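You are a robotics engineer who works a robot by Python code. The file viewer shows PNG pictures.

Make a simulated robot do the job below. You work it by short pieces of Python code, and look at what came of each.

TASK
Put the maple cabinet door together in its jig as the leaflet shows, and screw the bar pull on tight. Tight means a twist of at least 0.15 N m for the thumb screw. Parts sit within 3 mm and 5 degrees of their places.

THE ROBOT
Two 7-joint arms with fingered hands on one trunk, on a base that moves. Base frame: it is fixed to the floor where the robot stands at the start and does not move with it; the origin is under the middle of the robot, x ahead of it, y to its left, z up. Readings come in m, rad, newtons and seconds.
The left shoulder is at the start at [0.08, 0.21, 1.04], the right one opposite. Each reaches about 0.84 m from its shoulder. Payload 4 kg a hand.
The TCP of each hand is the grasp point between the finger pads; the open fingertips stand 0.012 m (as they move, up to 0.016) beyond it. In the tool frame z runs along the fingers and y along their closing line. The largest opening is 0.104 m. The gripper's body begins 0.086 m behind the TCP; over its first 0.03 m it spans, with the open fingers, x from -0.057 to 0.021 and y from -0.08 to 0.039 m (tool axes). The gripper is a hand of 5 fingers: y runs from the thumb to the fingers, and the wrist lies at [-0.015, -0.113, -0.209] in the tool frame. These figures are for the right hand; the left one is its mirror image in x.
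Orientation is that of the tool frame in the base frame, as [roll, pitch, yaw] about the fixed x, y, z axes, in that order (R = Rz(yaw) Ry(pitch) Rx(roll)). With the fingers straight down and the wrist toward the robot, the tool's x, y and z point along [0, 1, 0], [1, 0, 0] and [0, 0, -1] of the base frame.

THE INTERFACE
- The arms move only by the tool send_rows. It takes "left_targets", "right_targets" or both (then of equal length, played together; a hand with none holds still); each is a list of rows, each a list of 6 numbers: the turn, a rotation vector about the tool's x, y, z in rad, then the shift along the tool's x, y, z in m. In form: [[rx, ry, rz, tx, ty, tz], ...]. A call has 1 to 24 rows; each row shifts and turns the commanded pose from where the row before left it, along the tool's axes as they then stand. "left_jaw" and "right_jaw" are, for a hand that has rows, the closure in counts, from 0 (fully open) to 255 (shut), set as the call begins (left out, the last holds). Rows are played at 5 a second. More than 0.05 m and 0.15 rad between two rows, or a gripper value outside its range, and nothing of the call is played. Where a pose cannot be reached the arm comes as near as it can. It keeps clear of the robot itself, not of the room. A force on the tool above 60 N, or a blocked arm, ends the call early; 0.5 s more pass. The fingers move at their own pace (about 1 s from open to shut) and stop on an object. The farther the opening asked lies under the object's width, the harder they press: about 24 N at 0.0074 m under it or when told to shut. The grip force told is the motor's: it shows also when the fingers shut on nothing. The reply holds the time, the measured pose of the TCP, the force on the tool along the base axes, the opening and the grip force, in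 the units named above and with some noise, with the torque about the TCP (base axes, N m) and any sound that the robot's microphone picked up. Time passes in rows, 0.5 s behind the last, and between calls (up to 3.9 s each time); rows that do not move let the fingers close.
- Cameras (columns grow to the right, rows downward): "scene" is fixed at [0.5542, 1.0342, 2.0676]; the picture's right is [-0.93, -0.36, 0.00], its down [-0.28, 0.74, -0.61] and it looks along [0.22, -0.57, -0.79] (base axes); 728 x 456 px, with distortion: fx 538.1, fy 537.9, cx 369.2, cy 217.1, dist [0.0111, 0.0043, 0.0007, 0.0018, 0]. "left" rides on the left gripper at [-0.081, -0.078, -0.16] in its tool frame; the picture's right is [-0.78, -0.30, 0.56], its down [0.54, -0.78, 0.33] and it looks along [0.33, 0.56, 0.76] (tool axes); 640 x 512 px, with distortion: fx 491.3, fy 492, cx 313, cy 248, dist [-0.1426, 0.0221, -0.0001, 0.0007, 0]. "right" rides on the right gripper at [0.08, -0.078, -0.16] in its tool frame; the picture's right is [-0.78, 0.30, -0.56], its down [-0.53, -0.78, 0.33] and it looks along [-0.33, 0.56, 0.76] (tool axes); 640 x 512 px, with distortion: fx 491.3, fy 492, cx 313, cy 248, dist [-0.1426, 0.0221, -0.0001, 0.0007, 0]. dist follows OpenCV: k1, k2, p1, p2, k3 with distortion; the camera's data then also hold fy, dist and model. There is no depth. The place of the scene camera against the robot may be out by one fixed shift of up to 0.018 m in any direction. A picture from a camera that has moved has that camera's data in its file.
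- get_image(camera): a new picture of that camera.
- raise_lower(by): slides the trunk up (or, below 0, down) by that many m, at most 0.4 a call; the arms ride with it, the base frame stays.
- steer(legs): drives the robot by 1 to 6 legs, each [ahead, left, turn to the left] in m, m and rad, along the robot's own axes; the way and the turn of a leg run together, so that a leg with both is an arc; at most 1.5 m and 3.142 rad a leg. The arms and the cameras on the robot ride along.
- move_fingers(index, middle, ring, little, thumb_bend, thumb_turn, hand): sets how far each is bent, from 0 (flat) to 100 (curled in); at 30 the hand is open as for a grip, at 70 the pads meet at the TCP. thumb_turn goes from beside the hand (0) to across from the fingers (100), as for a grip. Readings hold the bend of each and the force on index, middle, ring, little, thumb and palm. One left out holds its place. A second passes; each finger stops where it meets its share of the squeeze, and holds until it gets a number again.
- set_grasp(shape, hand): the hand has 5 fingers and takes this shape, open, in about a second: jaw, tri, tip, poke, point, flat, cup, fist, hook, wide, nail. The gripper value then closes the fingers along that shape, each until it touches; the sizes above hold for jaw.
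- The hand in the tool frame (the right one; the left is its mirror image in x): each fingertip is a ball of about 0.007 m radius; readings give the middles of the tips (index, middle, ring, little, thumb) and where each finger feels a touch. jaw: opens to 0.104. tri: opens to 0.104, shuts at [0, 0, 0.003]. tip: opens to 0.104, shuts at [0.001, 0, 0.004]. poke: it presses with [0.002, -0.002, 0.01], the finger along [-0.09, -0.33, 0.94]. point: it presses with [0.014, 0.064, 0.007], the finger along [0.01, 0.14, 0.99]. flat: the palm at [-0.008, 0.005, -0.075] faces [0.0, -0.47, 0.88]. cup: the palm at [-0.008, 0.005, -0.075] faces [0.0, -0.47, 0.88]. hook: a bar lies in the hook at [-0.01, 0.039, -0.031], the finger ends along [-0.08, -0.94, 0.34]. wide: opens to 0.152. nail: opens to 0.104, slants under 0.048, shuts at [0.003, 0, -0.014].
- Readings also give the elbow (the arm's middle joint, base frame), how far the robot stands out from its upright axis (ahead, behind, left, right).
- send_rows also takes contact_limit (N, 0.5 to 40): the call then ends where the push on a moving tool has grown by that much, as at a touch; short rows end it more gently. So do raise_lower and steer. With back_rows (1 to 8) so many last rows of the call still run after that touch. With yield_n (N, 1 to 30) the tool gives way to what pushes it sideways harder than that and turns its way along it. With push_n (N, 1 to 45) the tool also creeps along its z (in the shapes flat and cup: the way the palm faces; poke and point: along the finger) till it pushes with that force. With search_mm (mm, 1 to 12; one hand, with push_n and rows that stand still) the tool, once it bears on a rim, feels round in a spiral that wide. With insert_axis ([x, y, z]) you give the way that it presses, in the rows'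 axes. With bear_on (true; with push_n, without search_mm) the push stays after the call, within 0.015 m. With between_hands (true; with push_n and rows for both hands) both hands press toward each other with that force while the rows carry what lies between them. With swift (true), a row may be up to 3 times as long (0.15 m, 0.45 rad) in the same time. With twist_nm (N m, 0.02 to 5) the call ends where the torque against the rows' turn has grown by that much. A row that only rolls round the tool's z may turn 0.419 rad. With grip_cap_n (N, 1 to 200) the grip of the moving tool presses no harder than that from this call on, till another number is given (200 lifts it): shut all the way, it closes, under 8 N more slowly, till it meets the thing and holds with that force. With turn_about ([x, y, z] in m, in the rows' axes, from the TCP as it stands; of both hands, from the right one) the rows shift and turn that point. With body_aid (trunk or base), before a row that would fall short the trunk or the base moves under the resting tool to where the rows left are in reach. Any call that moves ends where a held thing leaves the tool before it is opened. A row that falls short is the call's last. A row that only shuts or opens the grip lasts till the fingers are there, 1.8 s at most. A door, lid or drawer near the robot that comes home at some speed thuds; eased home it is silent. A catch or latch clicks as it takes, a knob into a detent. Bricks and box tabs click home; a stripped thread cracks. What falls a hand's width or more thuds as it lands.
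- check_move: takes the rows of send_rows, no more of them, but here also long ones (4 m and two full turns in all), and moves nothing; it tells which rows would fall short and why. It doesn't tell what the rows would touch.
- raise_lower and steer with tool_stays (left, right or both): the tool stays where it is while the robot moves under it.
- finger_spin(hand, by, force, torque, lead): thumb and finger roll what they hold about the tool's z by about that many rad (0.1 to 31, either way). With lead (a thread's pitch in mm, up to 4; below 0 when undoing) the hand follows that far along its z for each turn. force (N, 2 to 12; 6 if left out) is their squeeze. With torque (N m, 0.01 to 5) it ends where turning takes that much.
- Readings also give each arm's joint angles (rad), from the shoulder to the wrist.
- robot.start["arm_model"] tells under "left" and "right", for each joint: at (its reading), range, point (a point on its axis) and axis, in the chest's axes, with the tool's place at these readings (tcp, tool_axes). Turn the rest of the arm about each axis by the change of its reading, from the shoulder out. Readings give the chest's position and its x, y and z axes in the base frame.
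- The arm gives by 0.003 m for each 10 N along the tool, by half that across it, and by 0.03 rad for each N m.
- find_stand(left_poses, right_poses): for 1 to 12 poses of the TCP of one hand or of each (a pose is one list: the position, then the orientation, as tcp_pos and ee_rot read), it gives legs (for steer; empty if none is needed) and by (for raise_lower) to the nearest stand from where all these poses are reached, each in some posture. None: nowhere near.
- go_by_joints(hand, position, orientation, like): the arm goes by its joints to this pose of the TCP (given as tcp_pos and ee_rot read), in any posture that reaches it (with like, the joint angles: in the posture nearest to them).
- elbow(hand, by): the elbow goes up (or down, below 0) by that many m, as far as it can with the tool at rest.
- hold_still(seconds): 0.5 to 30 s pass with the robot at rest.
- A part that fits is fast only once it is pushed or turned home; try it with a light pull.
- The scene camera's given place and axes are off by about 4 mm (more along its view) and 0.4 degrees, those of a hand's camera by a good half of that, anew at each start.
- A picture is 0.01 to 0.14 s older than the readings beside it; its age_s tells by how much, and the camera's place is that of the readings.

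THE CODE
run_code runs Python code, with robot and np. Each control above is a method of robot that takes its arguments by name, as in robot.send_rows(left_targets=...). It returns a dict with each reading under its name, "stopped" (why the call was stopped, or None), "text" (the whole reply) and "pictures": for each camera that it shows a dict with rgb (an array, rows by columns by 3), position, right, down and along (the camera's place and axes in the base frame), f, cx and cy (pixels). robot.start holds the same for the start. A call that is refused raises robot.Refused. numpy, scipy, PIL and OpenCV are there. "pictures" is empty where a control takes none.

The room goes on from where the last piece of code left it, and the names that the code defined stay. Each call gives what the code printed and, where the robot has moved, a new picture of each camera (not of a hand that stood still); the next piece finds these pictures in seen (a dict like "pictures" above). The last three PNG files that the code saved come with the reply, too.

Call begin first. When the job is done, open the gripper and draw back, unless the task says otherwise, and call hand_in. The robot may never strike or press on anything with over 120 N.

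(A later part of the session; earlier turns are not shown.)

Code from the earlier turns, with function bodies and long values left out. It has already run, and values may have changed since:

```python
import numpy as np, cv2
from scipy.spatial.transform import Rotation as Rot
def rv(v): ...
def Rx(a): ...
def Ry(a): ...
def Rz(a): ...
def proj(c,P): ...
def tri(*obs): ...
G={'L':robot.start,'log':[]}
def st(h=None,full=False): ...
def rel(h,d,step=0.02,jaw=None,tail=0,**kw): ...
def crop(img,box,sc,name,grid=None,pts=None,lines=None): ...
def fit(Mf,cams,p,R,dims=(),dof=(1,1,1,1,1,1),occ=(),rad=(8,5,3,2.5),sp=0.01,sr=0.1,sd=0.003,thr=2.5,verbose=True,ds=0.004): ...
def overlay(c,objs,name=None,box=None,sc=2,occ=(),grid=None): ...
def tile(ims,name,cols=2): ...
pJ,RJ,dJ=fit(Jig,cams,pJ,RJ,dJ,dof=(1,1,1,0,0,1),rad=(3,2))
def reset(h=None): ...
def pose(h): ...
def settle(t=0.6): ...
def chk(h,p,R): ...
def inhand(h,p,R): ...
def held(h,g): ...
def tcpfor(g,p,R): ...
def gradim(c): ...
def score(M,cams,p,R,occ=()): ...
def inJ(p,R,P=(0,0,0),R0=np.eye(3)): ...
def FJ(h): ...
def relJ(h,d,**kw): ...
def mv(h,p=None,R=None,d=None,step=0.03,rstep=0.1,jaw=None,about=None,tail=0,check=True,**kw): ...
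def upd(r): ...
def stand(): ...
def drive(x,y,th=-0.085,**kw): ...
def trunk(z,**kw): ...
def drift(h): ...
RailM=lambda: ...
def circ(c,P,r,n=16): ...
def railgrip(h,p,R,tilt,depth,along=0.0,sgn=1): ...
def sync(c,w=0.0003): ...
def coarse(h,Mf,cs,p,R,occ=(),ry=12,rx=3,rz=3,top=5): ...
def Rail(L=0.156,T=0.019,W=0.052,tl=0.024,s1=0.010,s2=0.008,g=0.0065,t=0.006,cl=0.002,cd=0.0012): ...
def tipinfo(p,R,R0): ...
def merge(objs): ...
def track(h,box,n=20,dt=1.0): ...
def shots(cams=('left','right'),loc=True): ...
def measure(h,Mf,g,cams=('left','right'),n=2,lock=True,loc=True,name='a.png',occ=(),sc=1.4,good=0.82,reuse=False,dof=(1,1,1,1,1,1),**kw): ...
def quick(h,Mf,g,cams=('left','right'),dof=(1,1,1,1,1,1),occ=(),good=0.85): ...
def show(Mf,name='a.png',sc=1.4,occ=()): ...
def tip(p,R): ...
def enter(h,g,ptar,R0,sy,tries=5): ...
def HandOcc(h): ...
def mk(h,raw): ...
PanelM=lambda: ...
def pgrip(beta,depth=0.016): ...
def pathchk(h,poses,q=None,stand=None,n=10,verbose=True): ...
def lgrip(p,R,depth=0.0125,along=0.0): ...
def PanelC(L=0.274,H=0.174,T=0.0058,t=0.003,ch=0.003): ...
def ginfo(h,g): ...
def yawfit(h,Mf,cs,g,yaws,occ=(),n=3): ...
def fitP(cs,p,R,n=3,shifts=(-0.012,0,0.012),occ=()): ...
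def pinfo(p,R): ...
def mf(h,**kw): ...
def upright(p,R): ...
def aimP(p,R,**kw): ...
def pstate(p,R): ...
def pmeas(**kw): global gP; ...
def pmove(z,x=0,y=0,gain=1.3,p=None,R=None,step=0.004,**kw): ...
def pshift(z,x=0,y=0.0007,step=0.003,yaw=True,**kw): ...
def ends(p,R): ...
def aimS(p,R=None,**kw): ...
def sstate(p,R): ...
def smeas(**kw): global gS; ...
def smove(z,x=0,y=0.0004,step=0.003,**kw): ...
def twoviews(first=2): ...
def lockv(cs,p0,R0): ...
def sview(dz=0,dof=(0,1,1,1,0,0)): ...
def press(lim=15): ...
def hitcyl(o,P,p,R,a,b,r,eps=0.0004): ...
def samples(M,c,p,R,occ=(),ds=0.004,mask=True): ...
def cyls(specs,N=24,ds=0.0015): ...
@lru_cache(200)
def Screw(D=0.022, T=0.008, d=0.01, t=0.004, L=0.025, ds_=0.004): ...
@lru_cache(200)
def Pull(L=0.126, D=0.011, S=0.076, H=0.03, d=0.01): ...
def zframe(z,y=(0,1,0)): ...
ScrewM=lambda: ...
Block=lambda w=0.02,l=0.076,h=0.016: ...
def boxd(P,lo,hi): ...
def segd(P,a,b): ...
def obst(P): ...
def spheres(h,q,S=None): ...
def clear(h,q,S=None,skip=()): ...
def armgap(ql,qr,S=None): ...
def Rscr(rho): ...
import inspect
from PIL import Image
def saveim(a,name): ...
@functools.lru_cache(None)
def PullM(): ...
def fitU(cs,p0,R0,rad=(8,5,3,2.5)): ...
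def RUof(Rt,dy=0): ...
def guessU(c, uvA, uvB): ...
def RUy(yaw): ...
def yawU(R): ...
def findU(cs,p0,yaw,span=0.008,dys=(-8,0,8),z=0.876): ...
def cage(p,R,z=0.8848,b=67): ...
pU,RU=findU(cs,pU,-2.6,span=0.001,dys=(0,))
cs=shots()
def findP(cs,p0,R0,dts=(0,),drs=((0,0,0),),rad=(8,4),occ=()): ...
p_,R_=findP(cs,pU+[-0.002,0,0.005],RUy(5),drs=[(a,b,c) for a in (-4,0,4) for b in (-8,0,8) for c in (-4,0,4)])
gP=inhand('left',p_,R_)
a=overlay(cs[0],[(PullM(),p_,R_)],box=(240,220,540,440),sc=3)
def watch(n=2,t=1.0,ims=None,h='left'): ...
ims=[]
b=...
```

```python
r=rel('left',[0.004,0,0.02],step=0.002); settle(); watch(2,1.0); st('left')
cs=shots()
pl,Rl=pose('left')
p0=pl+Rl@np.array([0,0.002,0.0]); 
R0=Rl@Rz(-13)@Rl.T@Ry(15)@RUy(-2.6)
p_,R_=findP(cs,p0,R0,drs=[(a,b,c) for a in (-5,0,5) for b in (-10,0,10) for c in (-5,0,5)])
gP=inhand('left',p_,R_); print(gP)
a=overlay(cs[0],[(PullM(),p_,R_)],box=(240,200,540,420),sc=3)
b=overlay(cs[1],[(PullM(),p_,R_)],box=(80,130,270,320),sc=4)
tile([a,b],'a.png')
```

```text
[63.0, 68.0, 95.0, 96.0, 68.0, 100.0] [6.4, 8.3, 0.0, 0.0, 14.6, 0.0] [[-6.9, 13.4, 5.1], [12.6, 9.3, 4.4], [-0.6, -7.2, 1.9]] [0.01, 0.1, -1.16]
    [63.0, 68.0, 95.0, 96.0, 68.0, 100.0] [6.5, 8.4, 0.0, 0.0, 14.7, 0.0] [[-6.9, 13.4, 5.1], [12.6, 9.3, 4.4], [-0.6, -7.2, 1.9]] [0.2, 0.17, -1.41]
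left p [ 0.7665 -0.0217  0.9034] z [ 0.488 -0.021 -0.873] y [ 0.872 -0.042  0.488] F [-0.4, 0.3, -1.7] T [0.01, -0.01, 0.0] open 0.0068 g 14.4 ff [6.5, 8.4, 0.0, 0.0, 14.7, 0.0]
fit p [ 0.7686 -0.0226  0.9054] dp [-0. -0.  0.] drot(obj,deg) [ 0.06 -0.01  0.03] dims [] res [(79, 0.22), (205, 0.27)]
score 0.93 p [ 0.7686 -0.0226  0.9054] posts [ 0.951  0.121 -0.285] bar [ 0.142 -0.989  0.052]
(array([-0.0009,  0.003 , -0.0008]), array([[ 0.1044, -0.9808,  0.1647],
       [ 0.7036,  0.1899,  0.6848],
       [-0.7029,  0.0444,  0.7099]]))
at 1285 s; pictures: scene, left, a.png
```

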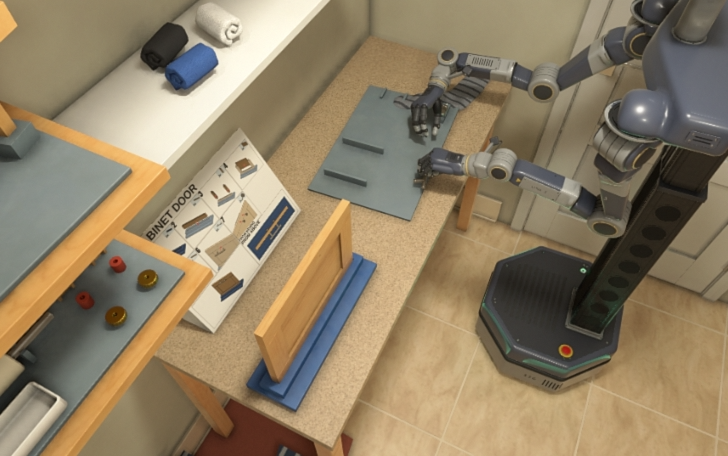

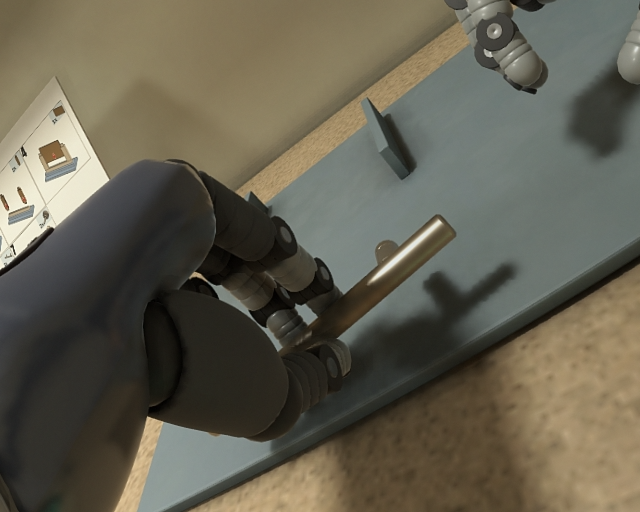

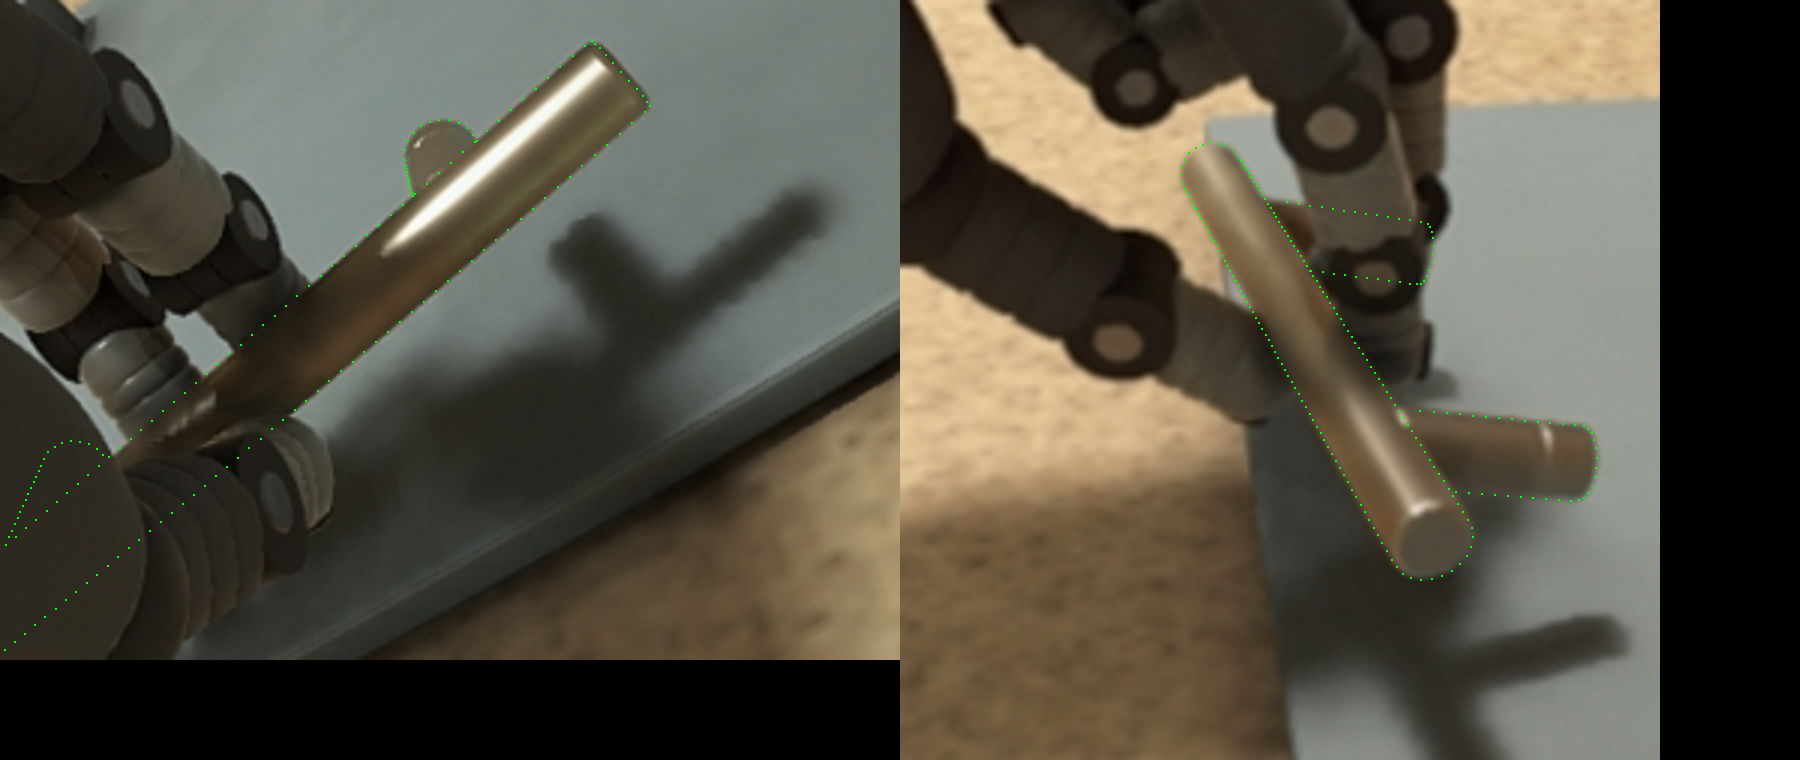

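```python
RPd=RJ@np.array([[0,0,1.],[0,-1,0],[1,0,0]])  # pull at door: x up, y=-Jy, z=+Jx
print(np.linalg.det(RPd))
def gdiff(g0,g1):
    return ((g1[0]-g0[0])*1000).round(1), np.degrees(Rot.from_matrix(g0[1].T@g1[1]).as_rotvec()).round(1)
def remeas(g,cams=('left','right'),name='a.png',box=((240,200,540,420),None)):
    global cs
    cs=shots(cams); p0,R0=held('left',g)
    p_,R_=findP(cs,p0,R0,rad=(5,3)); g1=inhand('left',p_,R_); print('change',gdiff(g,g1))
    ims=[]
    for c in cs:
        uv=np.array(proj(c,p_)).ravel()[:2]; b=(int(uv[0]-130),int(uv[1]-130),int(uv[0]+150),int(uv[1]+110))
        ims.append(overlay(c,[(PullM(),p_,R_)],box=b,sc=3))
    tile(ims,name); return g1
watch(2,10.0)
g1=remeas(gP)
pt,Rt=tcpfor(g1,np.array([0.785,-0.02,0.925]),RUy(0))
mv('left',p=pt,R=Rt,step=0.005,rstep=0.04); settle(); watch(1,3.0); st('left',True)
gP=remeas(g1)
```

```text
1.0000000000000002
    [63.0, 68.0, 95.0, 96.0, 68.0, 100.0] [6.3, 8.3, 0.0, 0.0, 14.6, 0.1] [[-6.9, 13.4, 5.1], [12.6, 9.3, 4.4], [-0.6, -7.2, 1.9]] [0.01, 0.03, -1.2]
    [63.0, 68.0, 95.0, 96.0, 68.0, 100.0] [6.4, 8.3, 0.0, 0.0, 14.6, 0.0] [[-6.9, 13.4, 5.1], [12.6, 9.3, 4.4], [-0.6, -7.2, 1.9]] [-0.01, -0.06, -1.2]
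fit p [ 0.7686 -0.0226  0.9054] dp [-0. -0.  0.] drot(obj,deg) [0.   0.05 0.03] dims [] res [(80, 0.22), (208, 0.26)]
score 0.93 p [ 0.7686 -0.0226  0.9054] posts [ 0.951  0.12  -0.285] bar [ 0.141 -0.989  0.053]
change (array([-0.,  0.,  0.]), array([-0., -0., -0.]))
  >> stopped in row 5 (left hand): the held thing left the tool; the commanded pose is now the measured one
    [72.0, 71.0, 95.0, 96.0, 69.0, 100.0] [0.1, 0.1, 0.0, 0.0, 0.1, 0.0] [[-7.6, 2.3, 1.1], [9.4, 4.8, 3.2], [0.1, -7.7, 3.3]] [-0.04, -0.25, -0.61]
left p [ 0.7719 -0.0196  0.9101] z [ 0.574 -0.024 -0.819] y [ 0.813 -0.104  0.573] F [0.3, 0.3, -1.6] T [-0.03, 0.0, -0.01] open 0.0001 g 0.1 ff [0.1, 0.1, 0.0, 0.0, 0.1, 0.0]
   q [0.833, -0.227, -0.862, 1.819, -0.084, -0.412, -0.136] elbow [0.2624, 0.0229, 0.9669] bend [72.0, 71.0, 95.0, 96.0, 69.0, 100.0] 
   tips [[-0.0076, 0.0023, 0.0011], [0.0094, 0.0048, 0.0032], [0.025, -0.0071, -0.0548], [0.036, -0.0082, -0.0608], [0.0001, -0.0077, 0.0033]] 
base [0.2417, -0.1384, -0.048] chest [0.2422, -0.1391, 1.2594] t 1310.0
fit p [ 0.7755 -0.0239  0.9109] dp [ 0.4  0.9 -0.3] drot(obj,deg) [-0.06 -0.63  0.37] dims [] res [(2, 0.8), (89, 0.73)]
score 0.25 p [ 0.7755 -0.0239  0.9109] posts [ 0.995  0.098 -0.021] bar [ 0.099 -0.995  0.021]
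change (array([-2.4,  0.6,  1.7]), array([1. , 9.4, 0.6]))
at 1310 s; pictures: scene, left, a.png
```

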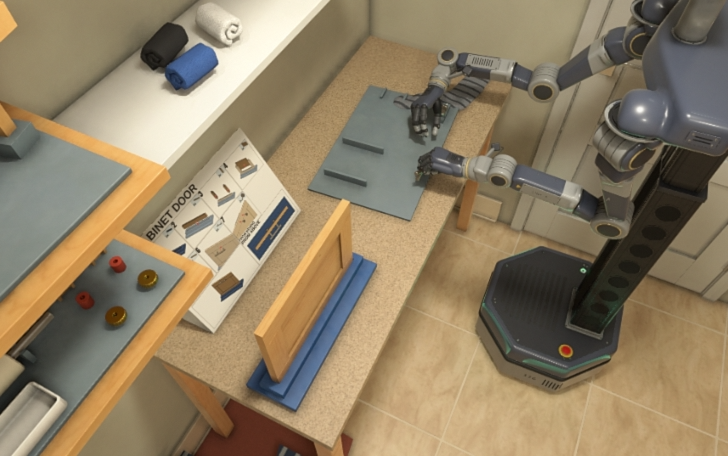

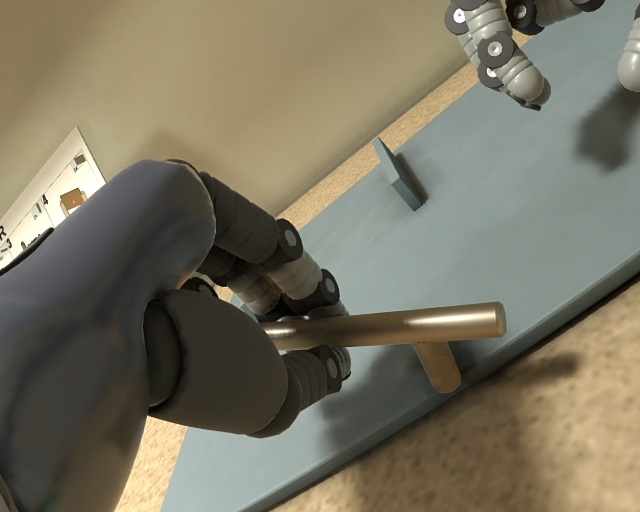

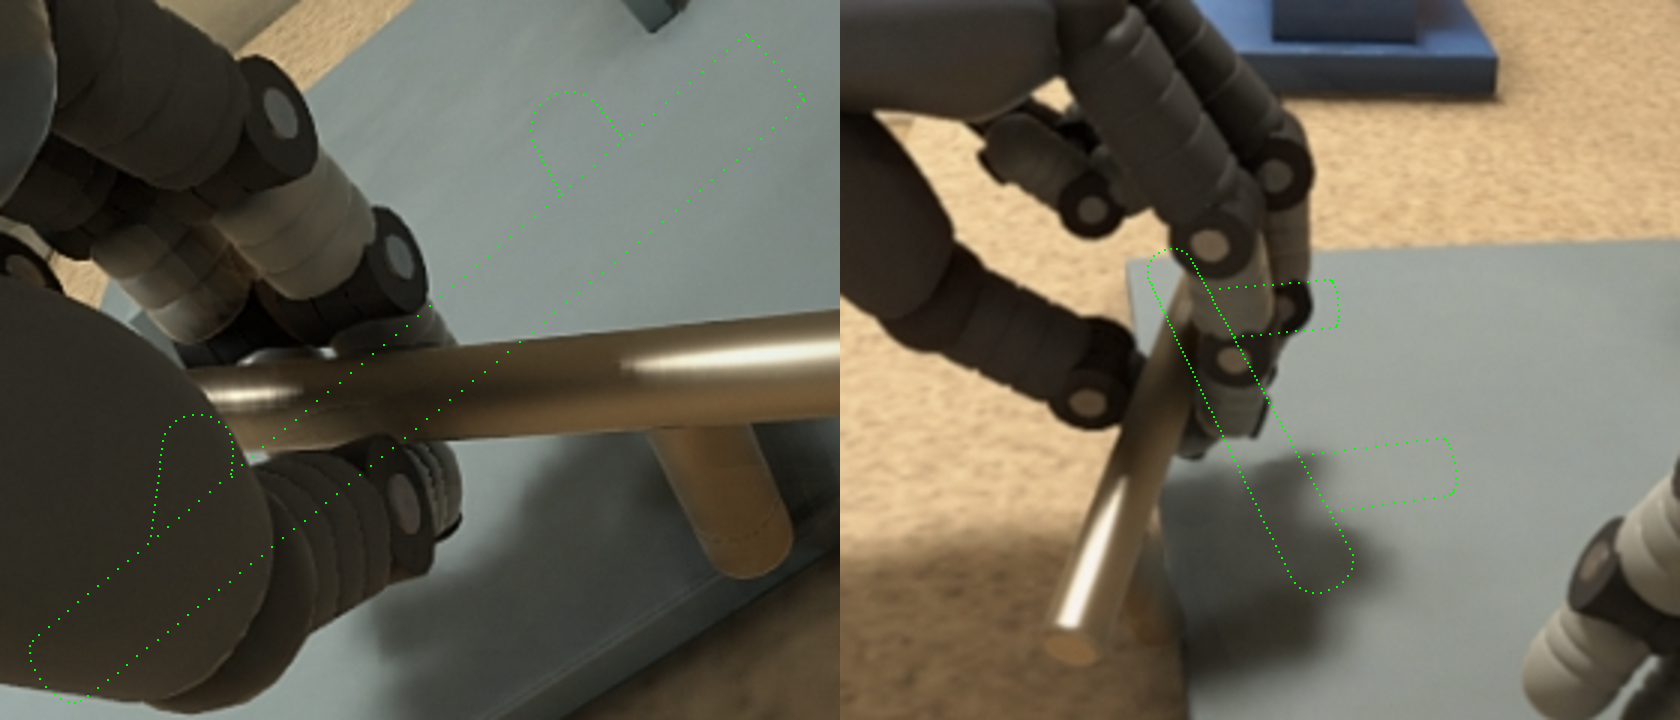

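```python
cs=shots()
saveim(cs[1]['rgb'],'b.png')
crop(cs[1]['rgb'],(80,130,280,360),4,'c.png',grid=20)
e0=tri([cs[0],cs[1]],[(500,319),(135,310)]) if False else None
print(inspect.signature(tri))
pl,Rl=pose('left')
R0=np.c_[[1,0,0.],[0,-1,0],[0,0,-1.]]
best=[]
for yaw in (-10,-20,-30):
  for dz in (0,0.006):
    for tilt in (-8,0,8):
      Rr_=Rz(yaw)@Rx(tilt)@R0
      try: p_,R_,_=fit(PullM,cs,pl+Rl@np.array([0,0,-0.008])+[0,0,dz-0.006],Rr_,verbose=False,rad=(12,8,4))
      except Exception as e: continue
      best.append((score(PullM(),cs,p_,R_),p_,R_))
best.sort(key=lambda t:-t[0]); s,p_,R_=best[0]; print(s,p_.round(4),R_.round(3))
tile([overlay(c,[(PullM(),p_,R_)],sc=1.3) for c in cs],'a.png')
```

```text
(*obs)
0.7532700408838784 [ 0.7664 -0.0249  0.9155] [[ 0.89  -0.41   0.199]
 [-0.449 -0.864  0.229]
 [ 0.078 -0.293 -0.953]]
at 1310 s; pictures: b.png, c.png, a.png
```

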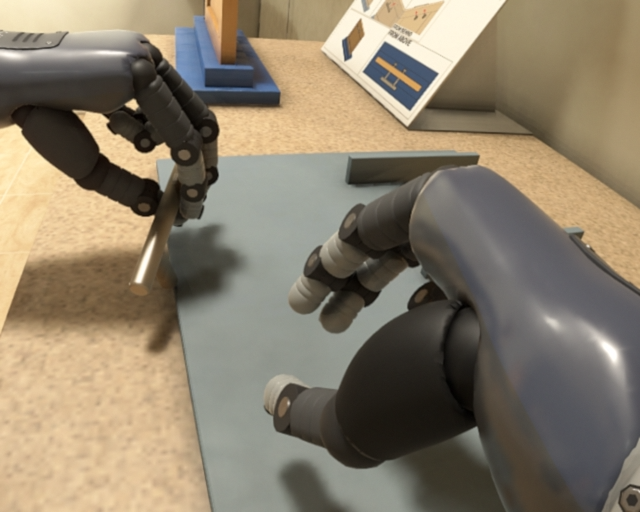

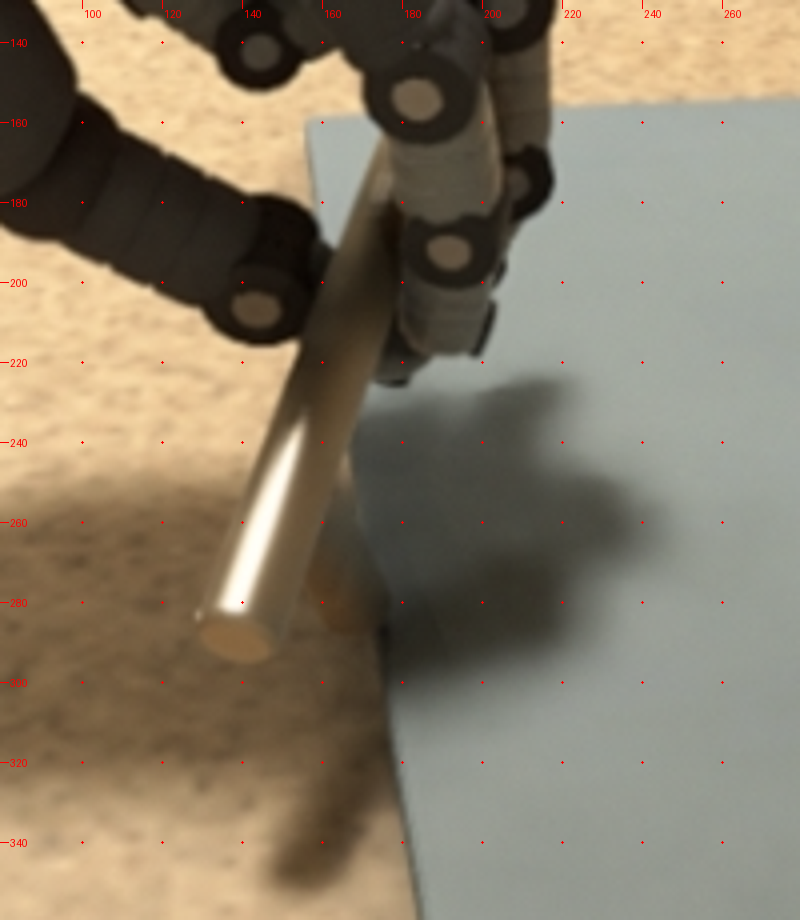

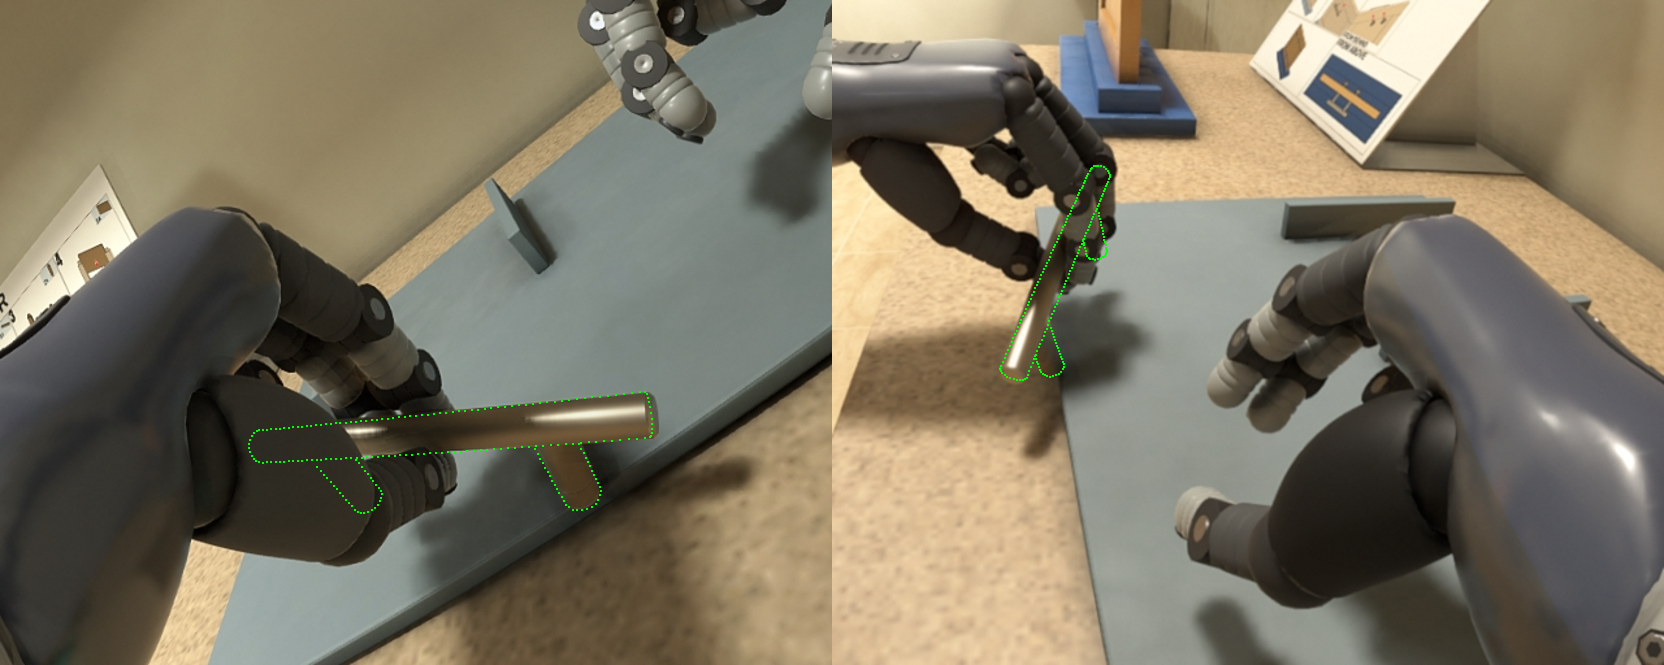

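```python
pl,Rl=pose('left')
mv('left',p=pl+[0.012,-0.002,-0.002],R=Rz(14)@Ry(8)@Rl,step=0.001,rstep=0.02); settle(); watch(1,0.5); st('left')
def findP2(cs,p0,R0,ang=(-10,0,10),dts=((0,0,0),)):
    best=[]
    for dt in dts:
      for a in ang:
        for b in ang:
          for c_ in ang:
            try: p_,R_,_=fit(PullM,cs,p0+dt,R0@rv(np.radians([a,b,c_])),verbose=False,rad=(12,8,4))
            except Exception as e: continue
            best.append((score(PullM(),cs,p_,R_),p_,R_))
    best.sort(key=lambda t:-t[0]); s,p_,R_=best[0]
    p_,R_,_=fit(PullM,cs,p_,R_,rad=(3,2),verbose=False)
    print('score %.2f'%score(PullM(),cs,p_,R_),'p',p_.round(4),'posts',R_[:,2].round(3),'bar',R_[:,1].round(3),'ends',(p_+R_@[0,.038,.032]).round(4),(p_+R_@[0,-.038,.032]).round(4))
    return p_,R_
cs=shots()
p_,R_=findP2(cs,p_+[0.012,-0.002,-0.002],Rz(7)@R_)
print(inhand('left',p_,R_))
tile([overlay(c,[(PullM(),p_,R_)],sc=1.3) for c in cs],'a.png')
```

```text
>> stopped in row 3 (left hand): the held thing left the tool; the commanded pose is now the measured one
    [72.0, 71.0, 95.0, 96.0, 70.0, 100.0] [2.1, 0.1, 0.0, 0.0, 2.5, 0.1] [[-8.0, 3.5, 0.4], [9.4, 4.8, 3.2], [-0.2, -6.8, 2.7]] [-0.18, 0.0, -0.87]
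left p [ 0.7736 -0.0205  0.9104] z [ 0.567 -0.014 -0.824] y [ 0.82  -0.084  0.566] F [0.8, -0.9, -0.3] T [0.02, 0.04, 0.0] open 0.0001 g 1.8 ff [2.1, 0.1, 0.0, 0.0, 2.5, 0.1]
score 0.66 p [ 0.7767 -0.0269  0.9106] posts [-0.07   0.343 -0.937] bar [-0.434 -0.856 -0.282] ends [ 0.758  -0.0485  0.87  ] [0.791  0.0166 0.8913]
(array([-0.0064,  0.0034,  0.002 ]), array([[-0.3242, -0.8962,  0.3029],
       [ 0.652 , -0.4437, -0.6149],
       [ 0.6854, -0.0018,  0.7281]]))
at 1312 s; pictures: scene, a.png
```

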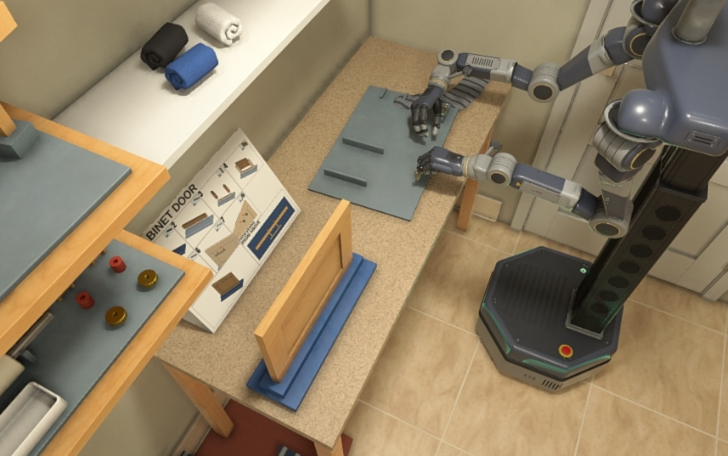

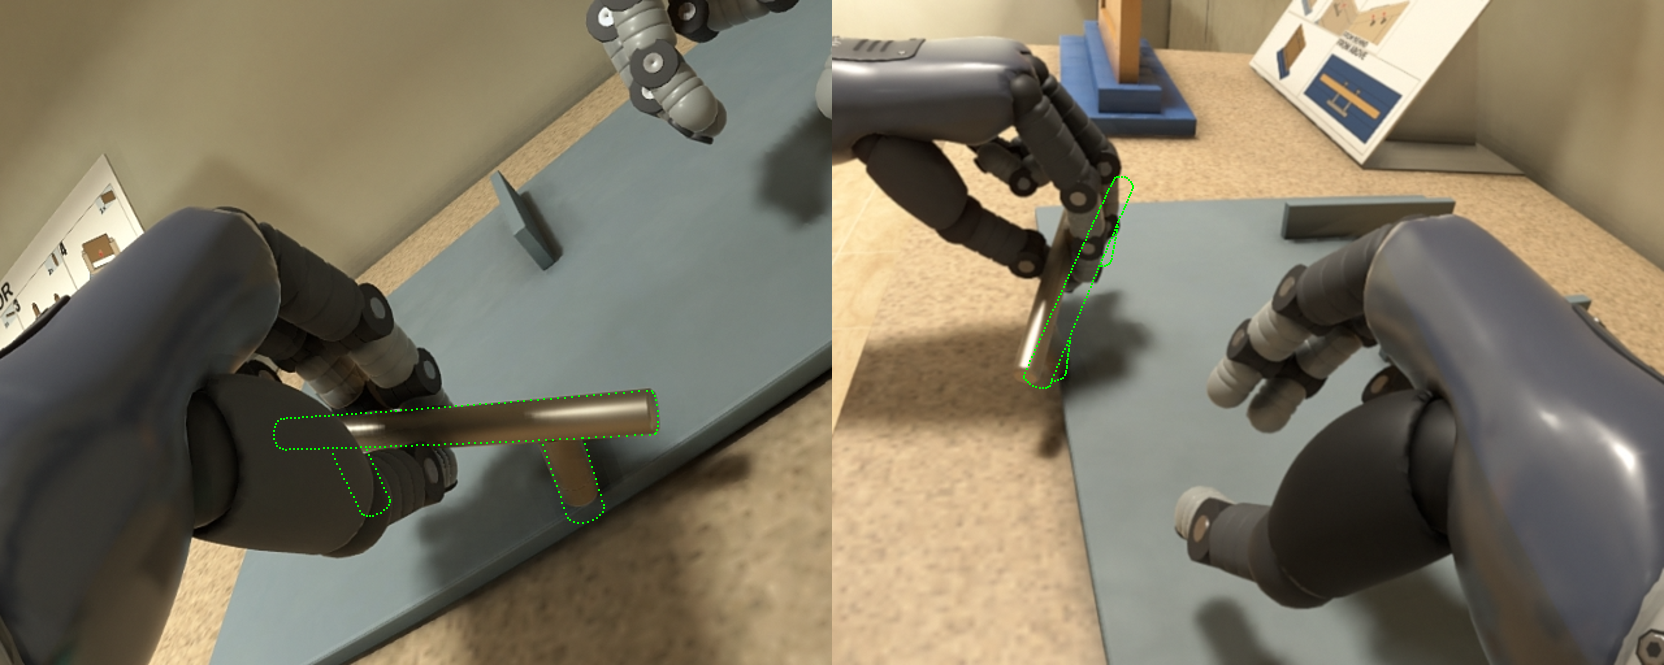

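```python
Rprev=np.array([[0.89,-0.41,0.199],[-0.449,-0.864,0.229],[0.078,-0.293,-0.953]]); Rprev=Rot.from_matrix(Rprev).as_matrix()
p_,R_=findP2(cs,np.array([0.768,-0.026,0.9155]),Rprev,ang=(-5,5))
gC=inhand('left',p_,R_); print(gC)
for i in range(5):
    r=mv('left',p=pl+[0.014,-0.002,0.0],R=Rz(14)@Ry(8)@Rl,step=0.001,rstep=0.02)
    if G['L']['stopped'] is None: break
settle(); watch(1,1.0); st('left')
cs=shots()
p_,R_=findP2(cs,*held('left',gC),ang=(-7,0,7))
gC=inhand('left',p_,R_); print(gC)
tile([overlay(c,[(PullM(),p_,R_)],sc=1.3) for c in cs],'a.png')
```

```text
score 0.81 p [ 0.7665 -0.0268  0.9182] posts [ 0.21   0.29  -0.934] bar [-0.346 -0.871 -0.348] ends [ 0.7601 -0.0506  0.8751] [0.7864 0.0156 0.9016]
(array([-0.0067, -0.0006, -0.0101]), array([[-0.3223, -0.907 ,  0.2712],
       [ 0.8304, -0.4084, -0.379 ],
       [ 0.4545,  0.1031,  0.8848]]))
  >> stopped in row 2 (left hand): the held thing left the tool; the commanded pose is now the measured one
    [72.0, 71.0, 95.0, 96.0, 69.0, 100.0] [0.1, 0.0, 0.0, 0.1, 0.0, 0.0] [[-8.9, 2.5, 0.6], [9.4, 4.8, 3.2], [-0.1, -8.0, 2.8]] [-0.05, -0.06, -1.3]
left p [ 0.7862 -0.0213  0.9092] z [ 0.444  0.078 -0.892] y [0.886 0.11  0.451] F [-0.9, 0.3, -1.1] T [0.03, 0.01, 0.01] open 0.0001 g 0.2 ff [0.1, 0.0, 0.0, 0.1, 0.0, 0.0]
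score 0.89 p [ 0.7806 -0.0297  0.9178] posts [ 0.028  0.324 -0.946] bar [-0.19  -0.927 -0.324] ends [ 0.7743 -0.0545  0.8752] [0.7887 0.0159 0.8998]
(array([-0.0073, -0.0025, -0.0108]), array([[-0.319 , -0.8997,  0.2981],
       [ 0.8322, -0.4164, -0.3662],
       [ 0.4535,  0.1312,  0.8815]]))
at 1318 s; pictures: scene, left, a.png
```

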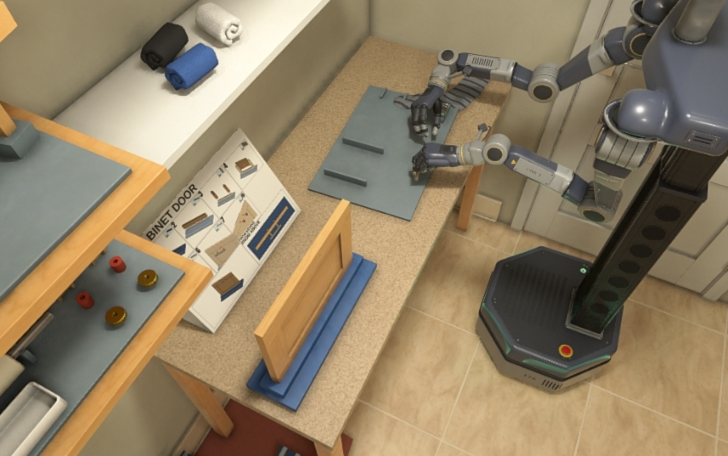

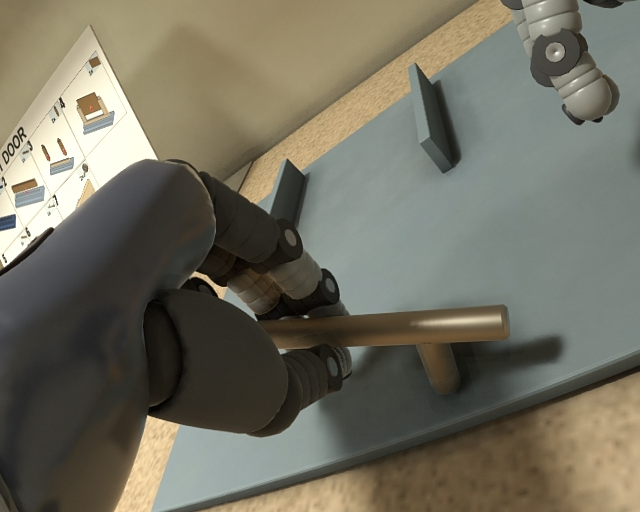

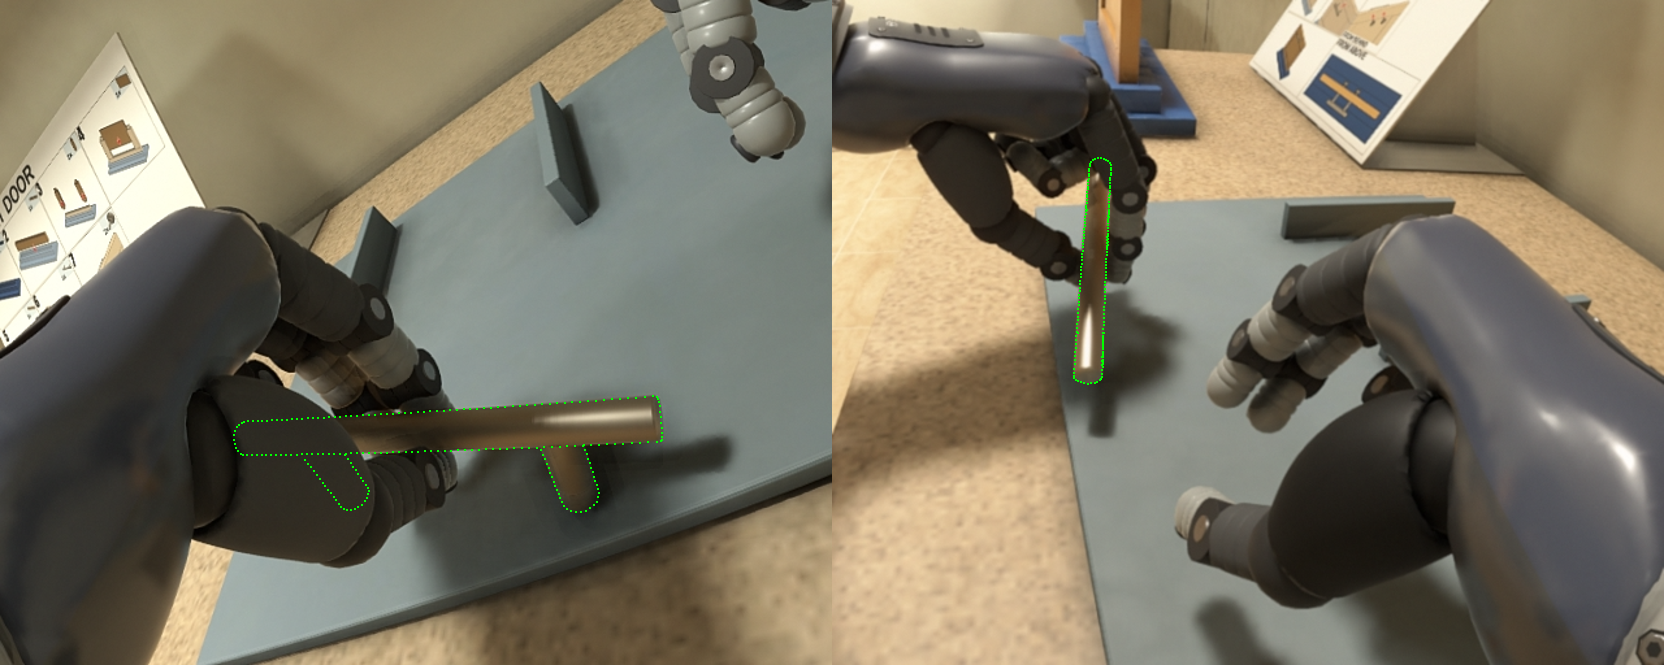

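```python
def mvr(h,**kw):
    for i in range(8):
        r=mv(h,**kw)
        s=G['L']['stopped']
        if s is None or 'held thing' not in s: break
    return r
def Rstand(yaw): return Rz(yaw)@np.c_[[1,0,0.],[0,-1,0],[0,0,-1.]]
ZST=0.8705+0.032
pt,Rt=tcpfor(gC,np.array([0.83,-0.005,ZST+0.012]),Rstand(0))
print(pt.round(3),Rt.round(2)); print(chk('left',pt,Rt))
rel('right',[-0.0,-0.02,0.02],step=0.01)
mvr('left',d=[0,0,0.004],step=0.002)
mvr('left',p=pt,R=Rt,step=0.002,rstep=0.015); settle(); watch(1,1.0); st('left')
cs=shots()
p_,R_=findP2(cs,*held('left',gC),ang=(-7,0,7))
gC=inhand('left',p_,R_); print(gC)
tile([overlay(c,[(PullM(),p_,R_)],sc=1.3) for c in cs],'a.png')
```

```text
[0.835 0.001 0.904] [[-0.32  0.83  0.45]
 [ 0.9   0.42 -0.13]
 [-0.3   0.37 -0.88]]
left hand would fall short: row 12 (row 12: joint 1 at its end (1 is at the shoulder); short by 0.004 m and 0.035 rad; another posture of the arm reaches the last pose; with body_aid the robot looks for a place from which the rows are in reach)
  >> left hand out of reach, approached as far as the arm can: row 2 (row 2: joint 1 at its end (1 is at the shoulder); short by 0.004 m and 0.017 rad)
    [72.0, 71.0, 95.0, 96.0, 69.0, 100.0] [1.3, 0.0, 0.0, 0.0, 0.1, 0.0] [[-8.9, 2.5, 0.6], [9.4, 4.8, 3.2], [-0.1, -8.0, 2.8]] [-0.13, -0.03, -1.26]
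left p [0.8316 0.0003 0.9027] z [ 0.446 -0.105 -0.889] y [0.838 0.399 0.373] F [-1.0, 0.8, -1.2] T [-0.01, -0.02, 0.02] open 0.0001 g 0.5 ff [1.3, 0.0, 0.0, 0.0, 0.1, 0.0]
score 0.87 p [ 0.8252 -0.0084  0.9138] posts [-0.013  0.135 -0.991] bar [ 0.025 -0.99  -0.136] ends [ 0.8257 -0.0417  0.877 ] [0.8238 0.0335 0.8873]
(array([-0.0083, -0.0035, -0.0117]), array([[-0.2883, -0.8741,  0.3909],
       [ 0.8448, -0.4244, -0.326 ],
       [ 0.4509,  0.2362,  0.8608]]))
at 1327 s; pictures: scene, right, left, a.png
```

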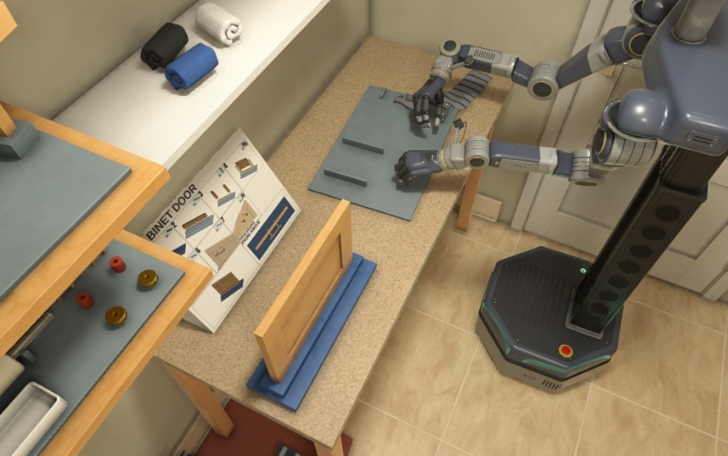

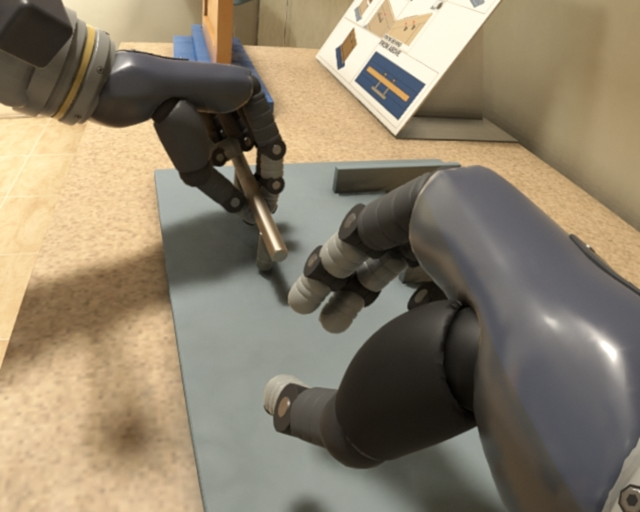

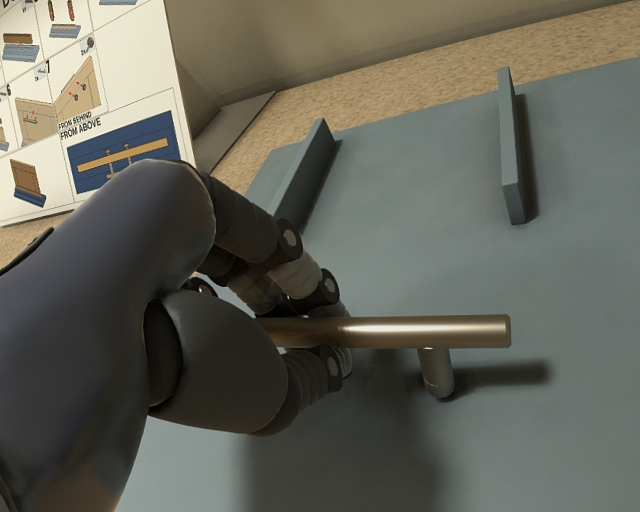

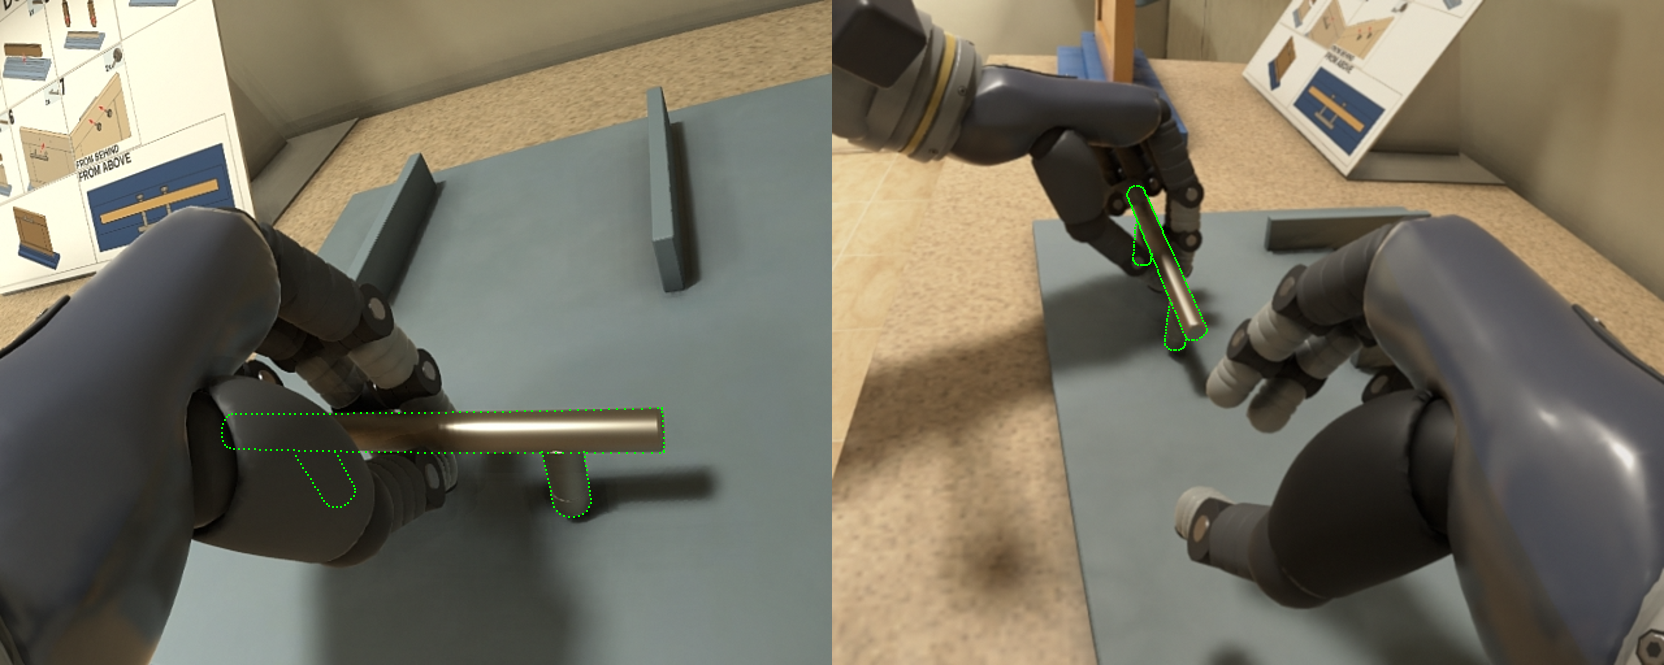

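```python
reset('left'); st('left',True)
pl,Rl=pose('left')
print(chk('left',pl+[0,0,-0.0125],Rl))
mvr('left',p=pl+[0,0,-0.0125],R=Rl,step=0.001); settle(); watch(1,1.0); st('left',True)
cs=shots()
p_,R_=findP2(cs,p_+[0,0,-0.011],Rstand(1.4),ang=(-4,4))
gC=inhand('left',p_,R_); print(gC)
tile([overlay(c,[(PullM(),p_,R_)],sc=1.3) for c in cs],'a.png')
```

```text
left p [ 0.8302 -0.0001  0.9023] z [ 0.446 -0.105 -0.889] y [0.838 0.399 0.373] F [-1.0, 0.8, -1.2] T [-0.01, -0.02, 0.02] open 0.0001 g 0.5 ff [1.3, 0.0, 0.0, 0.0, 0.1, 0.0]
   q [1.852, -0.565, -1.599, 1.637, -0.459, -0.578, 0.188] elbow [0.3466, -0.0938, 1.0071] bend [72.0, 71.0, 95.0, 96.0, 69.0, 100.0] 
   tips [[-0.0089, 0.0025, 0.0006], [0.0094, 0.0048, 0.0032], [0.025, -0.0071, -0.0548], [0.036, -0.0082, -0.0608], [-0.0001, -0.008, 0.0028]] 
base [0.2417, -0.1384, -0.048] chest [0.2443, -0.1381, 1.2583] t 1327.1
every row is in reach
    [72.0, 71.0, 95.0, 96.0, 69.0, 100.0] [0.0, 0.0, 0.0, 0.0, 0.1, 0.0] [[-8.9, 2.5, 0.6], [9.4, 4.8, 3.2], [0.1, -7.8, 1.5]] [0.07, -0.22, -0.16]
left p [ 0.8285 -0.0008  0.8895] z [ 0.445 -0.108 -0.889] y [0.839 0.398 0.371] F [0.2, -0.3, 0.6] T [-0.02, -0.01, 0.01] open 0.0001 g 0.1 ff [0.0, 0.0, 0.0, 0.0, 0.1, 0.0]
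   q [1.841, -0.552, -1.578, 1.607, -0.454, -0.543, 0.199] elbow [0.3453, -0.0914, 1.0022] bend [72.0, 71.0, 95.0, 96.0, 69.0, 100.0] 
   tips [[-0.0089, 0.0025, 0.0006], [0.0094, 0.0048, 0.0032], [0.025, -0.0071, -0.0548], [0.036, -0.0082, -0.0608], [0.0001, -0.0078, 0.0015]] 
base [0.2417, -0.1384, -0.048] chest [0.2441, -0.1382, 1.2583] t 1331.8
score 0.90 p [ 0.8248 -0.0072  0.9036] posts [ 0.014 -0.011 -1.   ] bar [-0.01  -1.     0.011] ends [ 0.8248 -0.0455  0.872 ] [0.8256 0.0305 0.8712]
(array([-0.008 , -0.0015, -0.0135]), array([[-0.3279, -0.9107,  0.2514],
       [ 0.8393, -0.403 , -0.365 ],
       [ 0.4337,  0.0913,  0.8964]]))
at 1332 s; pictures: scene, left, a.png
```

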